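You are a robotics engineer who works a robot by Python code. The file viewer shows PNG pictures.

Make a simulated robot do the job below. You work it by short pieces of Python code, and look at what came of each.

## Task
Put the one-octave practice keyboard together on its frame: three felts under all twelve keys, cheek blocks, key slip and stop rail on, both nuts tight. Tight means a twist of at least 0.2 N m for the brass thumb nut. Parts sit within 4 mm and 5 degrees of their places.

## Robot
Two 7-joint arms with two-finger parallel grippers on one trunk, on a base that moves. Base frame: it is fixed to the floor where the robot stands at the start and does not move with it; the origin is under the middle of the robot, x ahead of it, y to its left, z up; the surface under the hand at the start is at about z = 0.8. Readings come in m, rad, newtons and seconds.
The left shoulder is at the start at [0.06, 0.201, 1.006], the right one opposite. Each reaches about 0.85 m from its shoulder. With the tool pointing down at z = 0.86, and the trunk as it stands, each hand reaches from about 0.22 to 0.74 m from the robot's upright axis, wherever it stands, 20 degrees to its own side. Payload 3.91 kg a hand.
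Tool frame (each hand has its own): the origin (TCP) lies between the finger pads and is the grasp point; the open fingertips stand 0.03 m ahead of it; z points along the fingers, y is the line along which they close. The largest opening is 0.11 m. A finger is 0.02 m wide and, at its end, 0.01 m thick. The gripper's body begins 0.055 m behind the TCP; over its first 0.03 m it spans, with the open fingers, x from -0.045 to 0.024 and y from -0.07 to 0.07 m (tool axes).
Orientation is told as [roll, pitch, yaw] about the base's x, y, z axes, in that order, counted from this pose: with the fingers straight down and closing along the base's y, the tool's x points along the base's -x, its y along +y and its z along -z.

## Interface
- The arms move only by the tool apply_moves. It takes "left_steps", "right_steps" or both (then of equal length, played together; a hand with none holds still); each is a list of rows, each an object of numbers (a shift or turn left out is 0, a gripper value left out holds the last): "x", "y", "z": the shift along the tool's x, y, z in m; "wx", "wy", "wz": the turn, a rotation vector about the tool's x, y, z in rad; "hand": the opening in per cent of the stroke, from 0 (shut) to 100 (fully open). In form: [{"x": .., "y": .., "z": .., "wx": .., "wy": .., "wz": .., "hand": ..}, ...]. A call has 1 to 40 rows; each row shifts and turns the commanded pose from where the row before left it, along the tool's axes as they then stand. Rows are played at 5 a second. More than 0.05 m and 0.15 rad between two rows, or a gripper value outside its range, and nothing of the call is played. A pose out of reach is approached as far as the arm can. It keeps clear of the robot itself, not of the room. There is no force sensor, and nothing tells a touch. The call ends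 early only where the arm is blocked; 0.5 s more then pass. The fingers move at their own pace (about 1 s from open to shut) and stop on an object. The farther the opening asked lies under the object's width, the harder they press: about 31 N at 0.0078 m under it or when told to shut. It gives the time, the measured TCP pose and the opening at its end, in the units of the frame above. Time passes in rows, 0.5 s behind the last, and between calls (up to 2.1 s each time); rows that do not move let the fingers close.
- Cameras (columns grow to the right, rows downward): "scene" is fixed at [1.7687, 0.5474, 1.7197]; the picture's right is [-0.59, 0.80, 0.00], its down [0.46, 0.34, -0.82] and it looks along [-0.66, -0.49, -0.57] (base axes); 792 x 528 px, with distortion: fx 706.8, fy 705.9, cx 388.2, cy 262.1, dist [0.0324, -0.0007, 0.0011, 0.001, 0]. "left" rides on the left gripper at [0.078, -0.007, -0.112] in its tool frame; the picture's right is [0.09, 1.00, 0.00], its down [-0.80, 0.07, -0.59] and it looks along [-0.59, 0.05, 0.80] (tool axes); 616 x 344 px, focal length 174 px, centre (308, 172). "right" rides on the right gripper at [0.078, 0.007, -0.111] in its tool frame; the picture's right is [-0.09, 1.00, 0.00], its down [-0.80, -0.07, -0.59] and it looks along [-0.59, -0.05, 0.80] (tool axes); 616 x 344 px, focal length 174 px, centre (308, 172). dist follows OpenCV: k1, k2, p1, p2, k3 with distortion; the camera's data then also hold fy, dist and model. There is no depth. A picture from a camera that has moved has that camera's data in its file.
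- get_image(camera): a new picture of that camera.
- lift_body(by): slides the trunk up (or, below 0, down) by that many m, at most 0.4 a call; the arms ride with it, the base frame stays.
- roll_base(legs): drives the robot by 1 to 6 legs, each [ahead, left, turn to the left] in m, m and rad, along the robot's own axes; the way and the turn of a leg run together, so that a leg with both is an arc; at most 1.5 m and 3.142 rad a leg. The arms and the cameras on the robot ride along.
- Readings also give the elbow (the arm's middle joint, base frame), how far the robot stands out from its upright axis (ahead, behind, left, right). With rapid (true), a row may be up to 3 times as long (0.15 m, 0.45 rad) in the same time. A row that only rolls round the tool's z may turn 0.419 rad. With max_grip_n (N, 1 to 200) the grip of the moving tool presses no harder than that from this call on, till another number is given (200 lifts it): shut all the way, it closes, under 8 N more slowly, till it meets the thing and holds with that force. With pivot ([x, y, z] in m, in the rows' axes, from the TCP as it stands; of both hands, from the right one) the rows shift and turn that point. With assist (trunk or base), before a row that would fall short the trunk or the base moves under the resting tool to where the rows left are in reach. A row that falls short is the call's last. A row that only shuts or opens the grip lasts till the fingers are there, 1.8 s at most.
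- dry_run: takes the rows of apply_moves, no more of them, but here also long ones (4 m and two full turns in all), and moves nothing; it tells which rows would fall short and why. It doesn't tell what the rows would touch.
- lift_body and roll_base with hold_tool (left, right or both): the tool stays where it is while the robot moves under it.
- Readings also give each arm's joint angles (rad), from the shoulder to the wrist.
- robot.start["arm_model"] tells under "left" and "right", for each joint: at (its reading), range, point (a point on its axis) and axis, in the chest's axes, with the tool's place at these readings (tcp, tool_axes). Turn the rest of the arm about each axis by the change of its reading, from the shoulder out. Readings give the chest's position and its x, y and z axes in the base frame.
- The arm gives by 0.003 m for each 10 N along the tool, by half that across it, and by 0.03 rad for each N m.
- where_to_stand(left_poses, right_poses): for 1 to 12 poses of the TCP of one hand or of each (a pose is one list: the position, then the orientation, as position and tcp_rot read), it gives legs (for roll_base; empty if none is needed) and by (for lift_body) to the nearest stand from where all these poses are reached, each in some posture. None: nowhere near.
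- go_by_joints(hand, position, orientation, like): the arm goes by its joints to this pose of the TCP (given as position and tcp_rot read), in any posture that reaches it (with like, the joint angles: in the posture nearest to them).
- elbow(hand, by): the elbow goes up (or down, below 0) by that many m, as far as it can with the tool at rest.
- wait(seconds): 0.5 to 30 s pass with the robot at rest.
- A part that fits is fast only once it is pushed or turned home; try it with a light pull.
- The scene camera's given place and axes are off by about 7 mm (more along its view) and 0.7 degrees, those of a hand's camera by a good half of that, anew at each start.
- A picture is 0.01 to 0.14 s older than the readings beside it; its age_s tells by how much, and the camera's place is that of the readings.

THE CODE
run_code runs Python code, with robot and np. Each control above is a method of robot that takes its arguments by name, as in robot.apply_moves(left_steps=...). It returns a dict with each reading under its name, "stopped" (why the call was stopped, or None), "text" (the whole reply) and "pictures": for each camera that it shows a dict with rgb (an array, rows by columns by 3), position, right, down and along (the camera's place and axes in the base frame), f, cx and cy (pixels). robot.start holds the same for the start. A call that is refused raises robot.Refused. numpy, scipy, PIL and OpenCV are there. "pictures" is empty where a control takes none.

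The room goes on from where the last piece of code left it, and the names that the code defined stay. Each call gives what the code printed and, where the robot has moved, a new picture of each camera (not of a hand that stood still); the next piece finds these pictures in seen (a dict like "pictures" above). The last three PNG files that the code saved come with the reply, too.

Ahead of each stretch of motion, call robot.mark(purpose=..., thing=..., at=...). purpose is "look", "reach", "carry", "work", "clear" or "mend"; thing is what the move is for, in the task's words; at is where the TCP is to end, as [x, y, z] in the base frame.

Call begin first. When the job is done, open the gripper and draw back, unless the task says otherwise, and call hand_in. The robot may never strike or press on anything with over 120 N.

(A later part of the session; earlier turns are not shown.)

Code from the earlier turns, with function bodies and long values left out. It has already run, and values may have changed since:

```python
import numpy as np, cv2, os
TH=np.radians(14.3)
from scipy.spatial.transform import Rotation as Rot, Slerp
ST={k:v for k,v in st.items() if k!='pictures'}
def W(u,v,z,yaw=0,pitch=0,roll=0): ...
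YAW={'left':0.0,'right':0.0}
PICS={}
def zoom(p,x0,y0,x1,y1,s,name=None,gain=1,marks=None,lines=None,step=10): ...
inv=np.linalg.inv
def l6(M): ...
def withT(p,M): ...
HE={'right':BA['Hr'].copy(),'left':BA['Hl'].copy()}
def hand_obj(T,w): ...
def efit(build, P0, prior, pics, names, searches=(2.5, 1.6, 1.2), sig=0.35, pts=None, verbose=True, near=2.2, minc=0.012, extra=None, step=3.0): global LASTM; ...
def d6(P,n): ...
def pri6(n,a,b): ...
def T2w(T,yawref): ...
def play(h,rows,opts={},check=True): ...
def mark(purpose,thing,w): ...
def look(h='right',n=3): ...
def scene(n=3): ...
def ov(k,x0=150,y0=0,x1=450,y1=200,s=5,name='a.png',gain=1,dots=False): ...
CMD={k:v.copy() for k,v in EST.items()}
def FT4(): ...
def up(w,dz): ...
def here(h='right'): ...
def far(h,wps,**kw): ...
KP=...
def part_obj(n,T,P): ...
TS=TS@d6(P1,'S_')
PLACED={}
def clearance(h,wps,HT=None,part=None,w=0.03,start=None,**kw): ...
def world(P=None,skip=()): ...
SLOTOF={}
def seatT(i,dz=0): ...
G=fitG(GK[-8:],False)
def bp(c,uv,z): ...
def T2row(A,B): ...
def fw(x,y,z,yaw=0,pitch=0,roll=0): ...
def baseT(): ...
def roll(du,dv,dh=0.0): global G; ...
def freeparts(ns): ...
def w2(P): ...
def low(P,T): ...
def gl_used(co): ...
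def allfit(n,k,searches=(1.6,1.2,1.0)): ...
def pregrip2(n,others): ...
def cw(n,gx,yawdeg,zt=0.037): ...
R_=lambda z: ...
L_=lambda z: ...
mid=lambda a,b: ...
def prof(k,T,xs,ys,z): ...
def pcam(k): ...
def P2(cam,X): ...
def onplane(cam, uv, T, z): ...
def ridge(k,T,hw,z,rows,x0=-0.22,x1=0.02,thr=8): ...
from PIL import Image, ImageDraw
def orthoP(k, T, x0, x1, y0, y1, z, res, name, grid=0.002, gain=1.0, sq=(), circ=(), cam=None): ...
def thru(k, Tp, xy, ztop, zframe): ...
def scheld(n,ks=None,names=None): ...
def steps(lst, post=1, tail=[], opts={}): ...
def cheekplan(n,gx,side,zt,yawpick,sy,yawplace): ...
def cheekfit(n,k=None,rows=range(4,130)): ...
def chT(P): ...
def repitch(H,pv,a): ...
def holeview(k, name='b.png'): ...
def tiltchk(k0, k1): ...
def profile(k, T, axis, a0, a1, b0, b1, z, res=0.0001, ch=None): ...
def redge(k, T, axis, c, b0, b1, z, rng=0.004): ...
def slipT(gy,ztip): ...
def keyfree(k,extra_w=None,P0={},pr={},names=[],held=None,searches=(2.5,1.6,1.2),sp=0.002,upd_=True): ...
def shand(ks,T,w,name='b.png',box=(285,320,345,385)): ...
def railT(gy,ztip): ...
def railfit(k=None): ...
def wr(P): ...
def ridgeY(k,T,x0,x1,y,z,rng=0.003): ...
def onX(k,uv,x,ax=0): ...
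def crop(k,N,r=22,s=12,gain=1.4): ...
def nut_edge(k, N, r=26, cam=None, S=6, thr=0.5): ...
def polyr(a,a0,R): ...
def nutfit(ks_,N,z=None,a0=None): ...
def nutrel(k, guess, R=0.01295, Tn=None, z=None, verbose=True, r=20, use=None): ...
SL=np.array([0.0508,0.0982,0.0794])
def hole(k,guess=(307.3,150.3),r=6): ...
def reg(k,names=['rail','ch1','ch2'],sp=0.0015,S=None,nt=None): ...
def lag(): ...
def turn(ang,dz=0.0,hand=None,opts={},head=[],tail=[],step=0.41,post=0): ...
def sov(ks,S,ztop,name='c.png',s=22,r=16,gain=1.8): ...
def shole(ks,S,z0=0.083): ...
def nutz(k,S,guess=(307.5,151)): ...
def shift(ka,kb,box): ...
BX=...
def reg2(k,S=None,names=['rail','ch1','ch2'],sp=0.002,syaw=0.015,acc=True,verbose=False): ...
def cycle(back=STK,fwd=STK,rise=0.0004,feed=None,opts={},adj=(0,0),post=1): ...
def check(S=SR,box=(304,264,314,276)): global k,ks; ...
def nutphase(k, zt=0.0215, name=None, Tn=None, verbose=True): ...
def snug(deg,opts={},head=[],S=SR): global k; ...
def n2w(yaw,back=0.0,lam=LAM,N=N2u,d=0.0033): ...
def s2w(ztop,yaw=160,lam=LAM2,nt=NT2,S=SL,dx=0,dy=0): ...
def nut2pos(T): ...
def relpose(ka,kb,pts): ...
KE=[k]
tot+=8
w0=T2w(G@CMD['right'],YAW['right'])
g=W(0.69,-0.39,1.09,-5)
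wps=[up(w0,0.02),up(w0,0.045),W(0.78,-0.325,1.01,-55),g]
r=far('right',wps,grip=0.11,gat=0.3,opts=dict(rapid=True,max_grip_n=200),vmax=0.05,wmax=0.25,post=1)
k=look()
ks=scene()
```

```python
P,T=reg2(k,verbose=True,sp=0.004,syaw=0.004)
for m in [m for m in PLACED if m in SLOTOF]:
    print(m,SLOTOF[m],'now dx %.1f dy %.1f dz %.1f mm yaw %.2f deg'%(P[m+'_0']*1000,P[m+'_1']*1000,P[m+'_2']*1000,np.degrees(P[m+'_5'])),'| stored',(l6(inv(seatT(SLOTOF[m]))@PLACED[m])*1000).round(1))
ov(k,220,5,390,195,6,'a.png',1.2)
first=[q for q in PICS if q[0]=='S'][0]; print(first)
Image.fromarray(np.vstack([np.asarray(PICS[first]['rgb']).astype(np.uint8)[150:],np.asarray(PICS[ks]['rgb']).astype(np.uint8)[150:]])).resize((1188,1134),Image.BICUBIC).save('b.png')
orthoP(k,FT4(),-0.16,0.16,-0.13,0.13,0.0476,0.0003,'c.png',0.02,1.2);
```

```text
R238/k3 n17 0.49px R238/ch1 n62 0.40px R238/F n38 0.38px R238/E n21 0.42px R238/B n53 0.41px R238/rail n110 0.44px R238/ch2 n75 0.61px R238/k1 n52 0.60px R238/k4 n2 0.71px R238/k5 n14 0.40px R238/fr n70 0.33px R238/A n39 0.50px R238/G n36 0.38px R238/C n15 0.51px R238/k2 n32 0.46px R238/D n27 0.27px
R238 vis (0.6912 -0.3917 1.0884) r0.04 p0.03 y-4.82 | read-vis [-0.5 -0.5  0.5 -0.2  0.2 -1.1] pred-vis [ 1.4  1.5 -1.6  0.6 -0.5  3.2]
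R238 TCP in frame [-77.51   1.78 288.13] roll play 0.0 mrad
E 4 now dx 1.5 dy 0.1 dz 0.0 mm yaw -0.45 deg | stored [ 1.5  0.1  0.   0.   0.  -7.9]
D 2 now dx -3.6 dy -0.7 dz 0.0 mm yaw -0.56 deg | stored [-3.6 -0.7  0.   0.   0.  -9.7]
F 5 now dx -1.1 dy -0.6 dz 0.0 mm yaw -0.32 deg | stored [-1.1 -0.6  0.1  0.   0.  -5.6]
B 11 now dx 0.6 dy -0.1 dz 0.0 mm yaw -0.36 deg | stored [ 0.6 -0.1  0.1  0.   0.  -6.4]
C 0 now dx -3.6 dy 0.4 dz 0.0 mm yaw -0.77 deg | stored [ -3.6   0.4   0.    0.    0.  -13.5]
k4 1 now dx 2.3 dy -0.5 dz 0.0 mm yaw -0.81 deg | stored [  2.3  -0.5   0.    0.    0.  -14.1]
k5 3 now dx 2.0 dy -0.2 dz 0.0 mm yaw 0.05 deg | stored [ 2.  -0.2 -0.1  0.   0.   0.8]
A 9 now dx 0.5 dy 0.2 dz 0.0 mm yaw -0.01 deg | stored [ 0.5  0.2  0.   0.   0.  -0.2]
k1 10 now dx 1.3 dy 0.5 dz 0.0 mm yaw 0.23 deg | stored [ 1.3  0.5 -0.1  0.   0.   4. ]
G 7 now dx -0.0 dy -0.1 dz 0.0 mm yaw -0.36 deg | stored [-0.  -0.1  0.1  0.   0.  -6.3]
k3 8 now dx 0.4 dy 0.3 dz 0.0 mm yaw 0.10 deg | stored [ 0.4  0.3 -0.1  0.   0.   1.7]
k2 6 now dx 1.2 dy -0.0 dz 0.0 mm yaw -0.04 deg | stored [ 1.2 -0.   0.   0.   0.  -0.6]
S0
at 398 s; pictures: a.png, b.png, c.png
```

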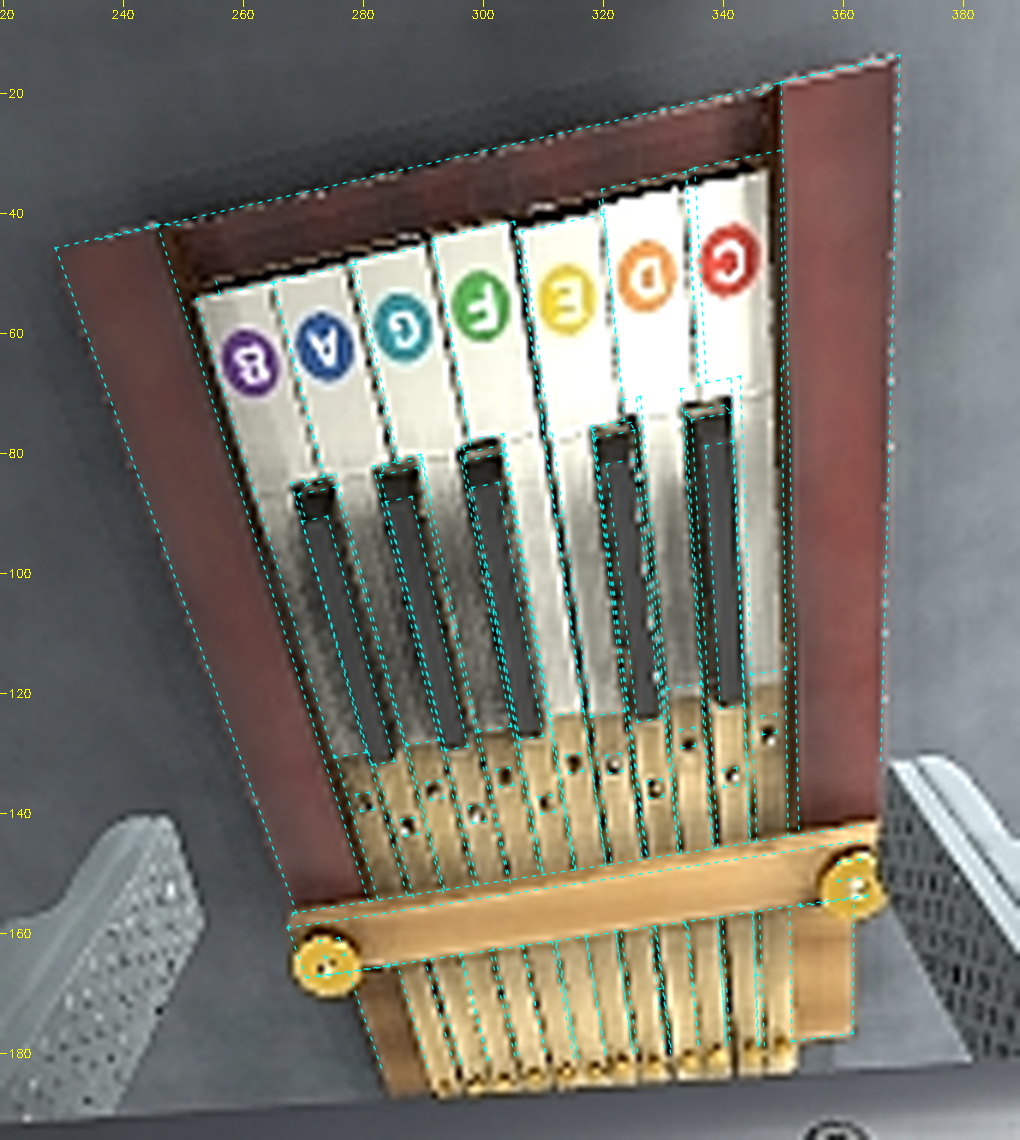

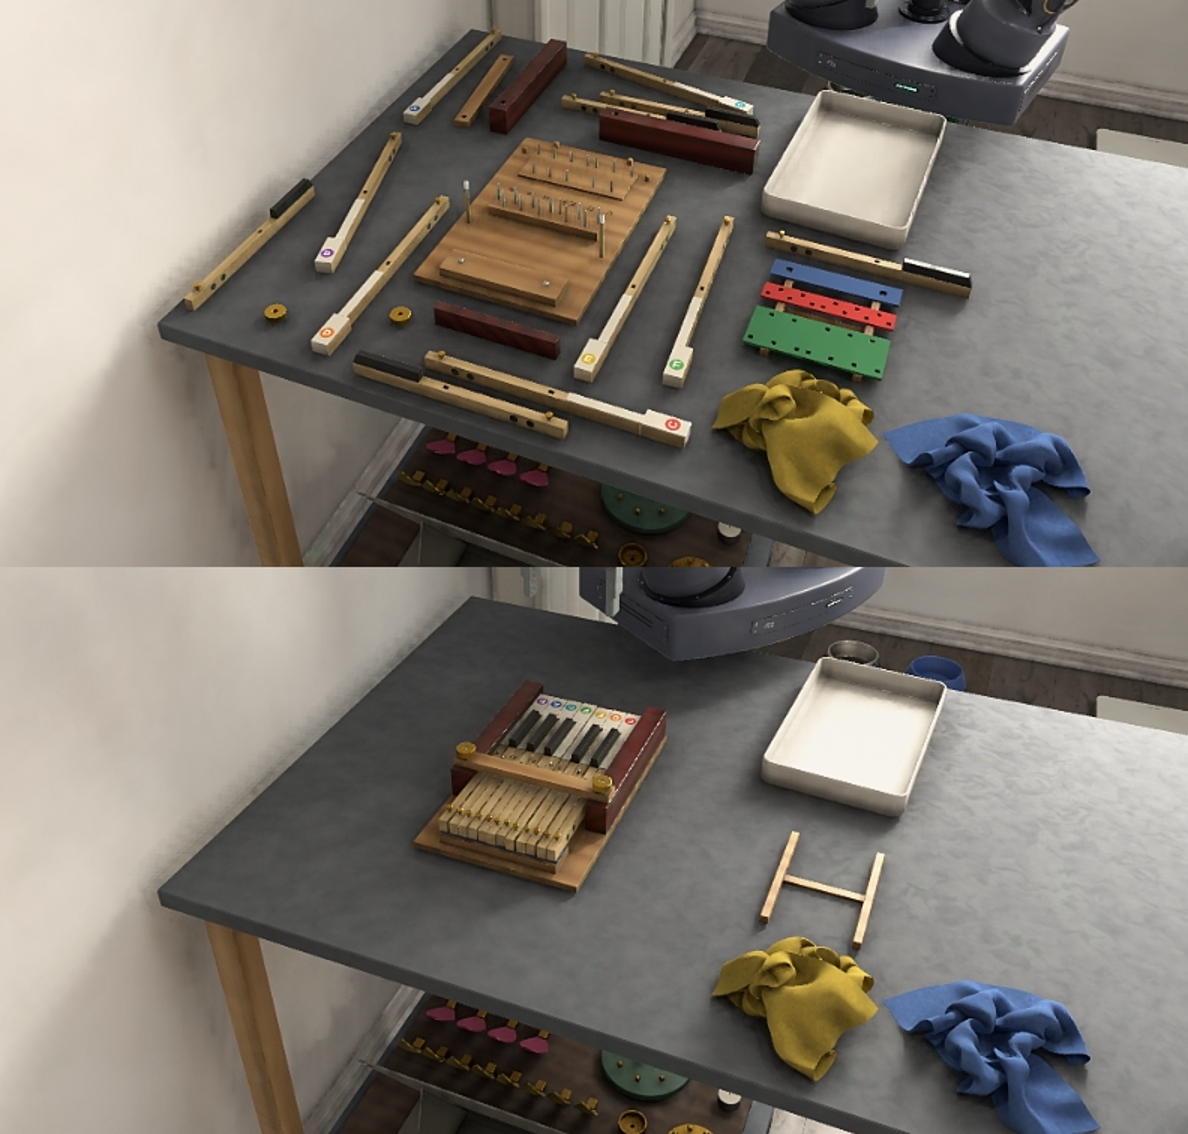

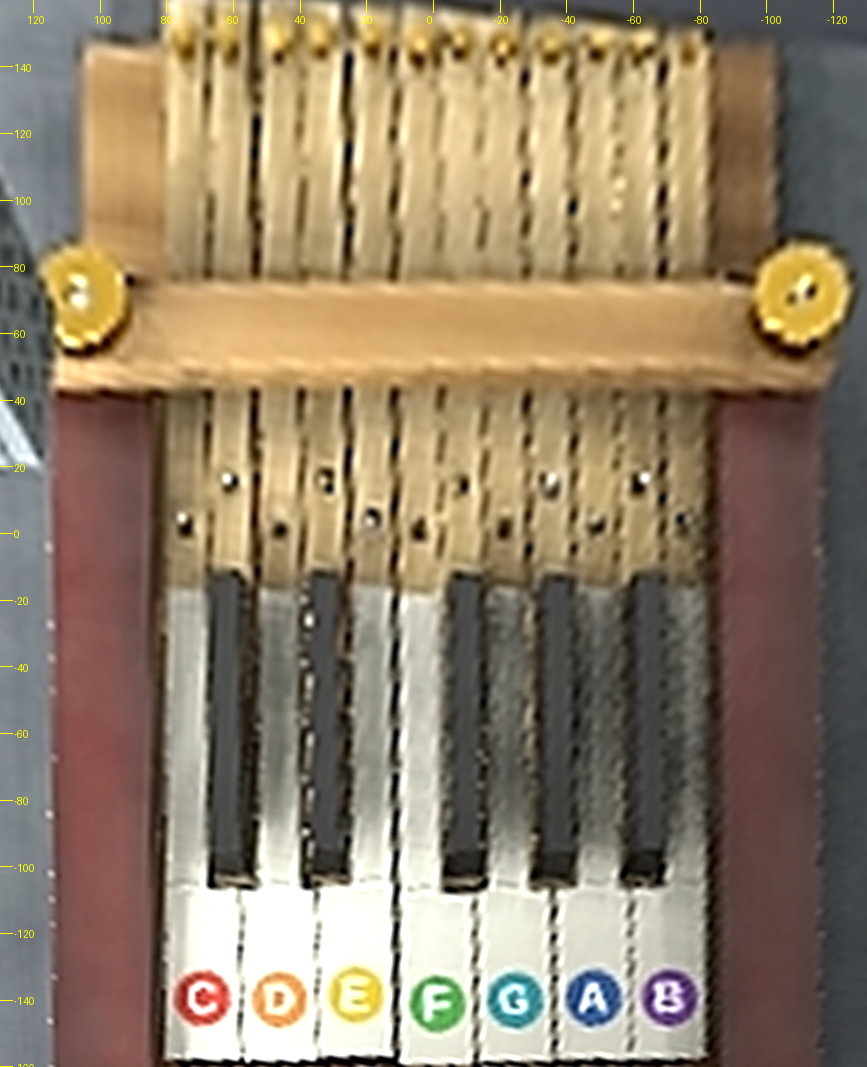

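```python
ns=[m for m in PLACED if m in SLOTOF]
def allfit(kk):
    def build(P):
        o=world(skip=ns); o.update({m:part_obj(m,seatT(SLOTOF[m])@d6(P,m+'_'),KP) for m in ns}); out={}
        for q in kk:
            p=PICS[q]
            if q[0]=='S': out[q]=(withT(p,TS),dict(o))
            else:
                T=p['T']@d6(P,q+'c'); oo=dict(o); oo['hand']=hand_obj(T,p['w']); out[q]=(withT(p,T@HE['right']),oo)
        return out
    pr={};Q={}
    for q in kk:
        if q[0]!='S': pr.update(pri6(q+'c',0.001,0.002)); Q.update({q+'c%d'%i:0.0 for i in range(6)})
    for m in ns:
        pr.update({m+'_0':0.003,m+'_1':0.001,m+'_2':0.001,m+'_5':0.008}); Q.update({m+'_%d'%i:0.0 for i in (0,1,2,5)})
    P,SD=efit(build,Q,pr,kk,['fr','ch1','ch2','slip','rail']+ns,searches=(2.5,1.6,1.2),step=2.0,verbose=False)
    for q in kk: PICS[q]['sc']=build(P)[q]; PICS[q]['names']=['fr','ch1','ch2','slip','rail']+ns
    return P,SD
P,SD=allfit([k,ks,'R237','R231','R229','R219'])
for m in sorted(ns,key=lambda m:SLOTOF[m]): print(m,'dx %.1f dy %.1f dz %.1f mm yaw %.2f deg'%(P[m+'_0']*1000,P[m+'_1']*1000,P[m+'_2']*1000,np.degrees(P[m+'_5'])),'sd',round(SD[m+'_0']*1000,1))
ov(k,220,5,390,195,6,'a.png',1.2)
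ov(ks,265,215,460,375,6,'b.png',1.25)
```

```text
Traceback (most recent call last):
  File "code230", line 20, in <module>
    P,SD=allfit([k,ks,'R237','R231','R229','R219'])
         ~~~~~~^^^^^^^^^^^^^^^^^^^^^^^^^^^^^^^^^^^^
  File "code230", line 17, in allfit
    P,SD=efit(build,Q,pr,kk,['fr','ch1','ch2','slip','rail']+ns,searches=(2.5,1.6,1.2),step=2.0,verbose=False)
         ~~~~^^^^^^^^^^^^^^^^^^^^^^^^^^^^^^^^^^^^^^^^^^^^^^^^^^^^^^^^^^^^^^^^^^^^^^^^^^^^^^^^^^^^^^^^^^^^^^^^^
  File "code230", line 10, in build
    T=p['T']@d6(P,q+'c'); oo=dict(o); oo['hand']=hand_obj(T,p['w']); out[q]=(withT(p,T@HE['right']),oo)
      ~^^^^^
KeyError: 'T'
at 398 s; pictures: none, as the robot has not moved
```

```python
P,SD=allfit([k,ks,'R237','R229','R219','R213'])
for m in sorted(ns,key=lambda m:SLOTOF[m]): print(m,'dx %.1f dy %.1f dz %.1f mm yaw %.2f deg'%(P[m+'_0']*1000,P[m+'_1']*1000,P[m+'_2']*1000,np.degrees(P[m+'_5'])),'sd',round(SD[m+'_0']*1000,1))
for m in ('ch1','ch2','slip','rail'):
    F=inv(FT4())@PLACED[m]; print(m,(F[:3,3]*1000).round(1),np.degrees(Rot.from_matrix(F[:3,:3]).as_euler('xyz')).round(1))
ov(k,220,5,390,195,6,'a.png',1.2)
ov(ks,265,215,460,375,6,'b.png',1.25)
```

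```text
C dx 0.5 dy -0.6 dz 0.4 mm yaw 0.02 deg sd 0.1
k4 dx 1.6 dy 0.5 dz 0.5 mm yaw 0.01 deg sd 0.1
D dx 0.2 dy -0.4 dz 0.4 mm yaw -0.02 deg sd 0.2
k5 dx 1.4 dy 0.3 dz 0.1 mm yaw 0.33 deg sd 0.2
E dx 1.4 dy 0.5 dz 0.4 mm yaw -0.44 deg sd 0.2
F dx -1.0 dy 0.0 dz 0.6 mm yaw -0.27 deg sd 0.1
k2 dx 0.3 dy -0.0 dz -0.4 mm yaw 0.26 deg sd 0.3
G dx 0.3 dy 0.0 dz 0.8 mm yaw -0.22 deg sd 0.2
k3 dx -0.6 dy 0.1 dz -0.3 mm yaw 0.33 deg sd 0.1
A dx 0.7 dy 0.4 dz 0.5 mm yaw 0.00 deg sd 0.1
k1 dx 0.2 dy 0.4 dz -0.3 mm yaw 0.42 deg sd 0.2
B dx 0.8 dy 0.6 dz 0.7 mm yaw -0.34 deg sd 0.1
ch1 [50.7 97.9  9.7] [ 0.   0.  -0.1]
ch2 [ 50.4 -97.8   9.7] [0.  0.  0.1]
slip [-1.676e+02  1.000e-01  9.700e+00] [ 0.   0.  -0.2]
rail [50.9 -0.2 57.2] [  0.   0. 180.]
at 398 s; pictures: a.png, b.png
```

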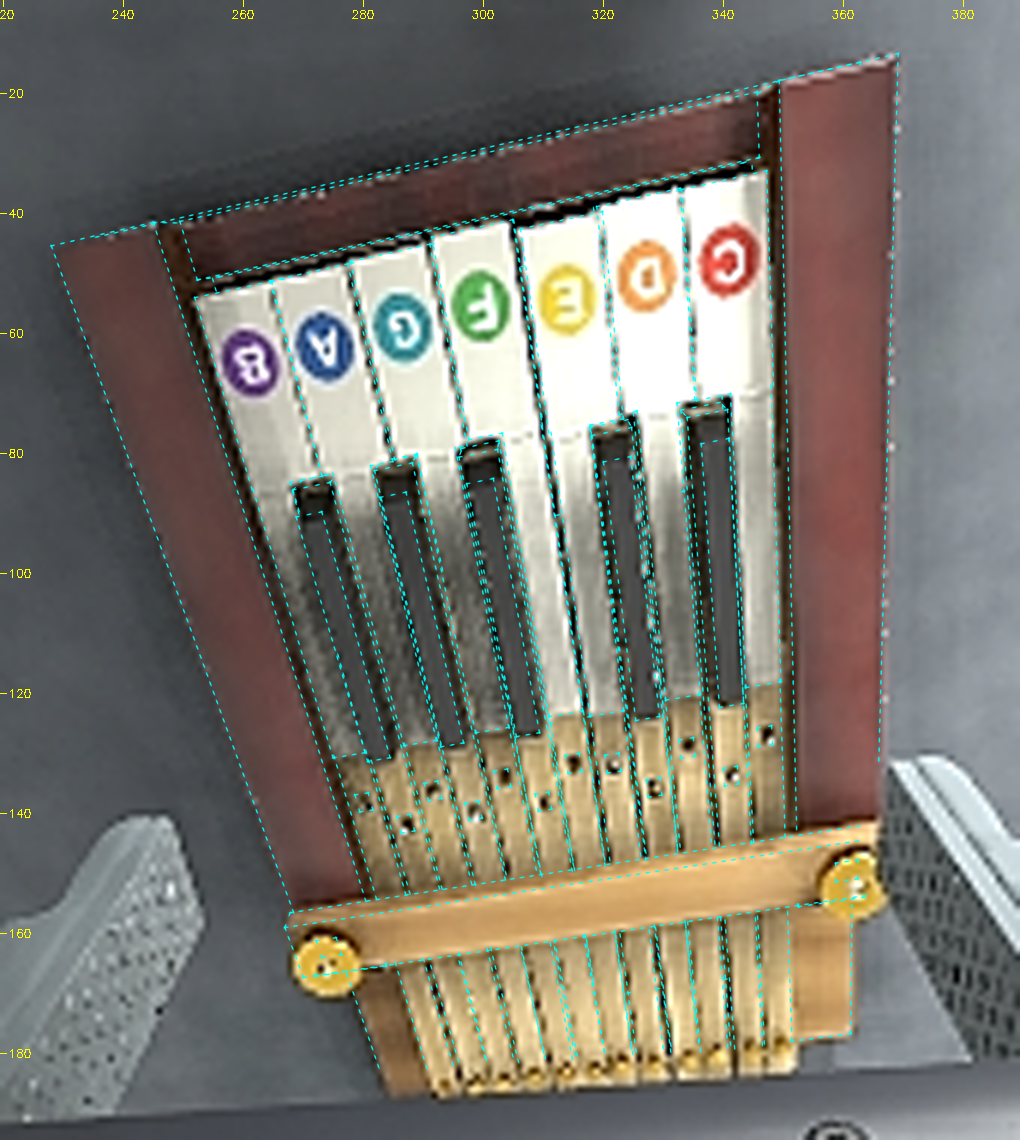

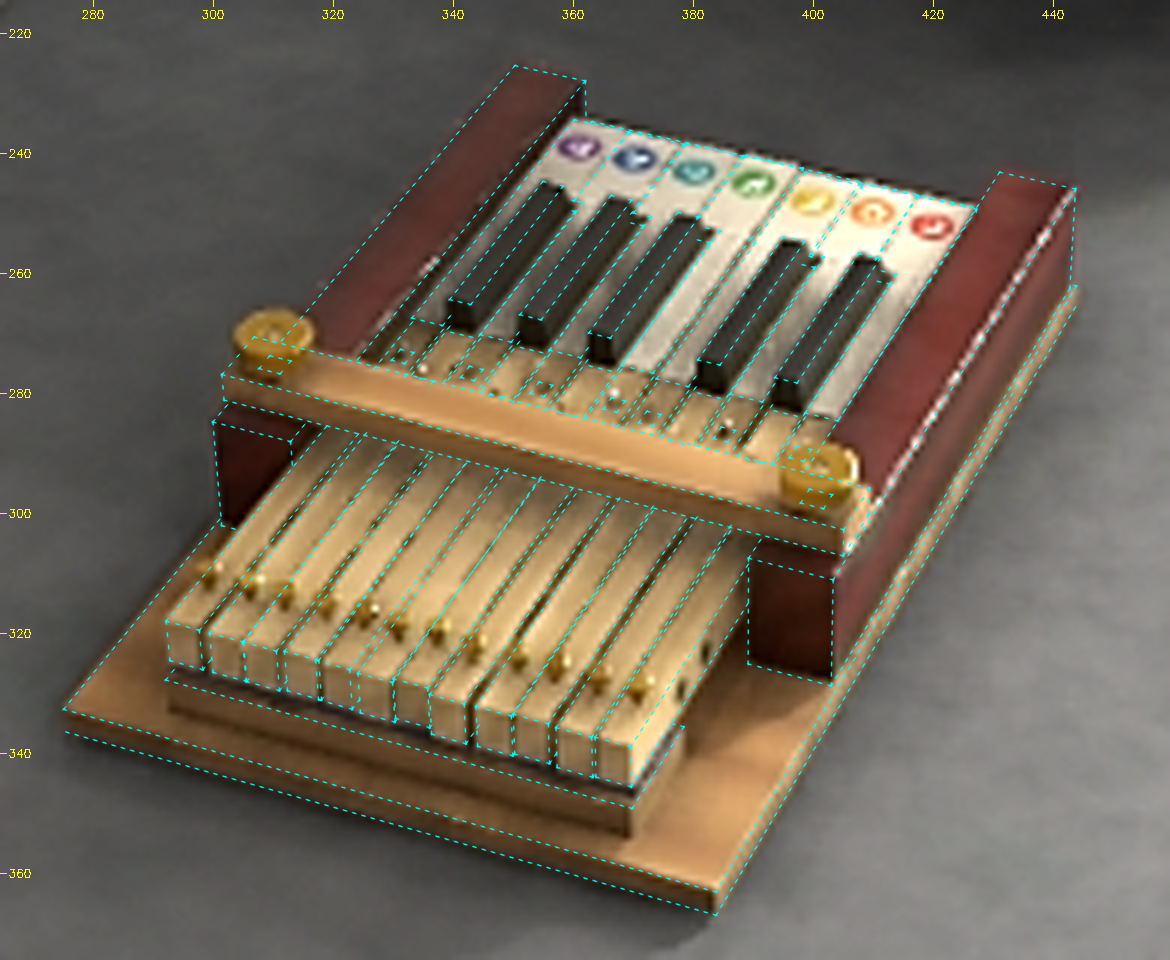

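Request:
hand_in()

```text
Handed in.
```

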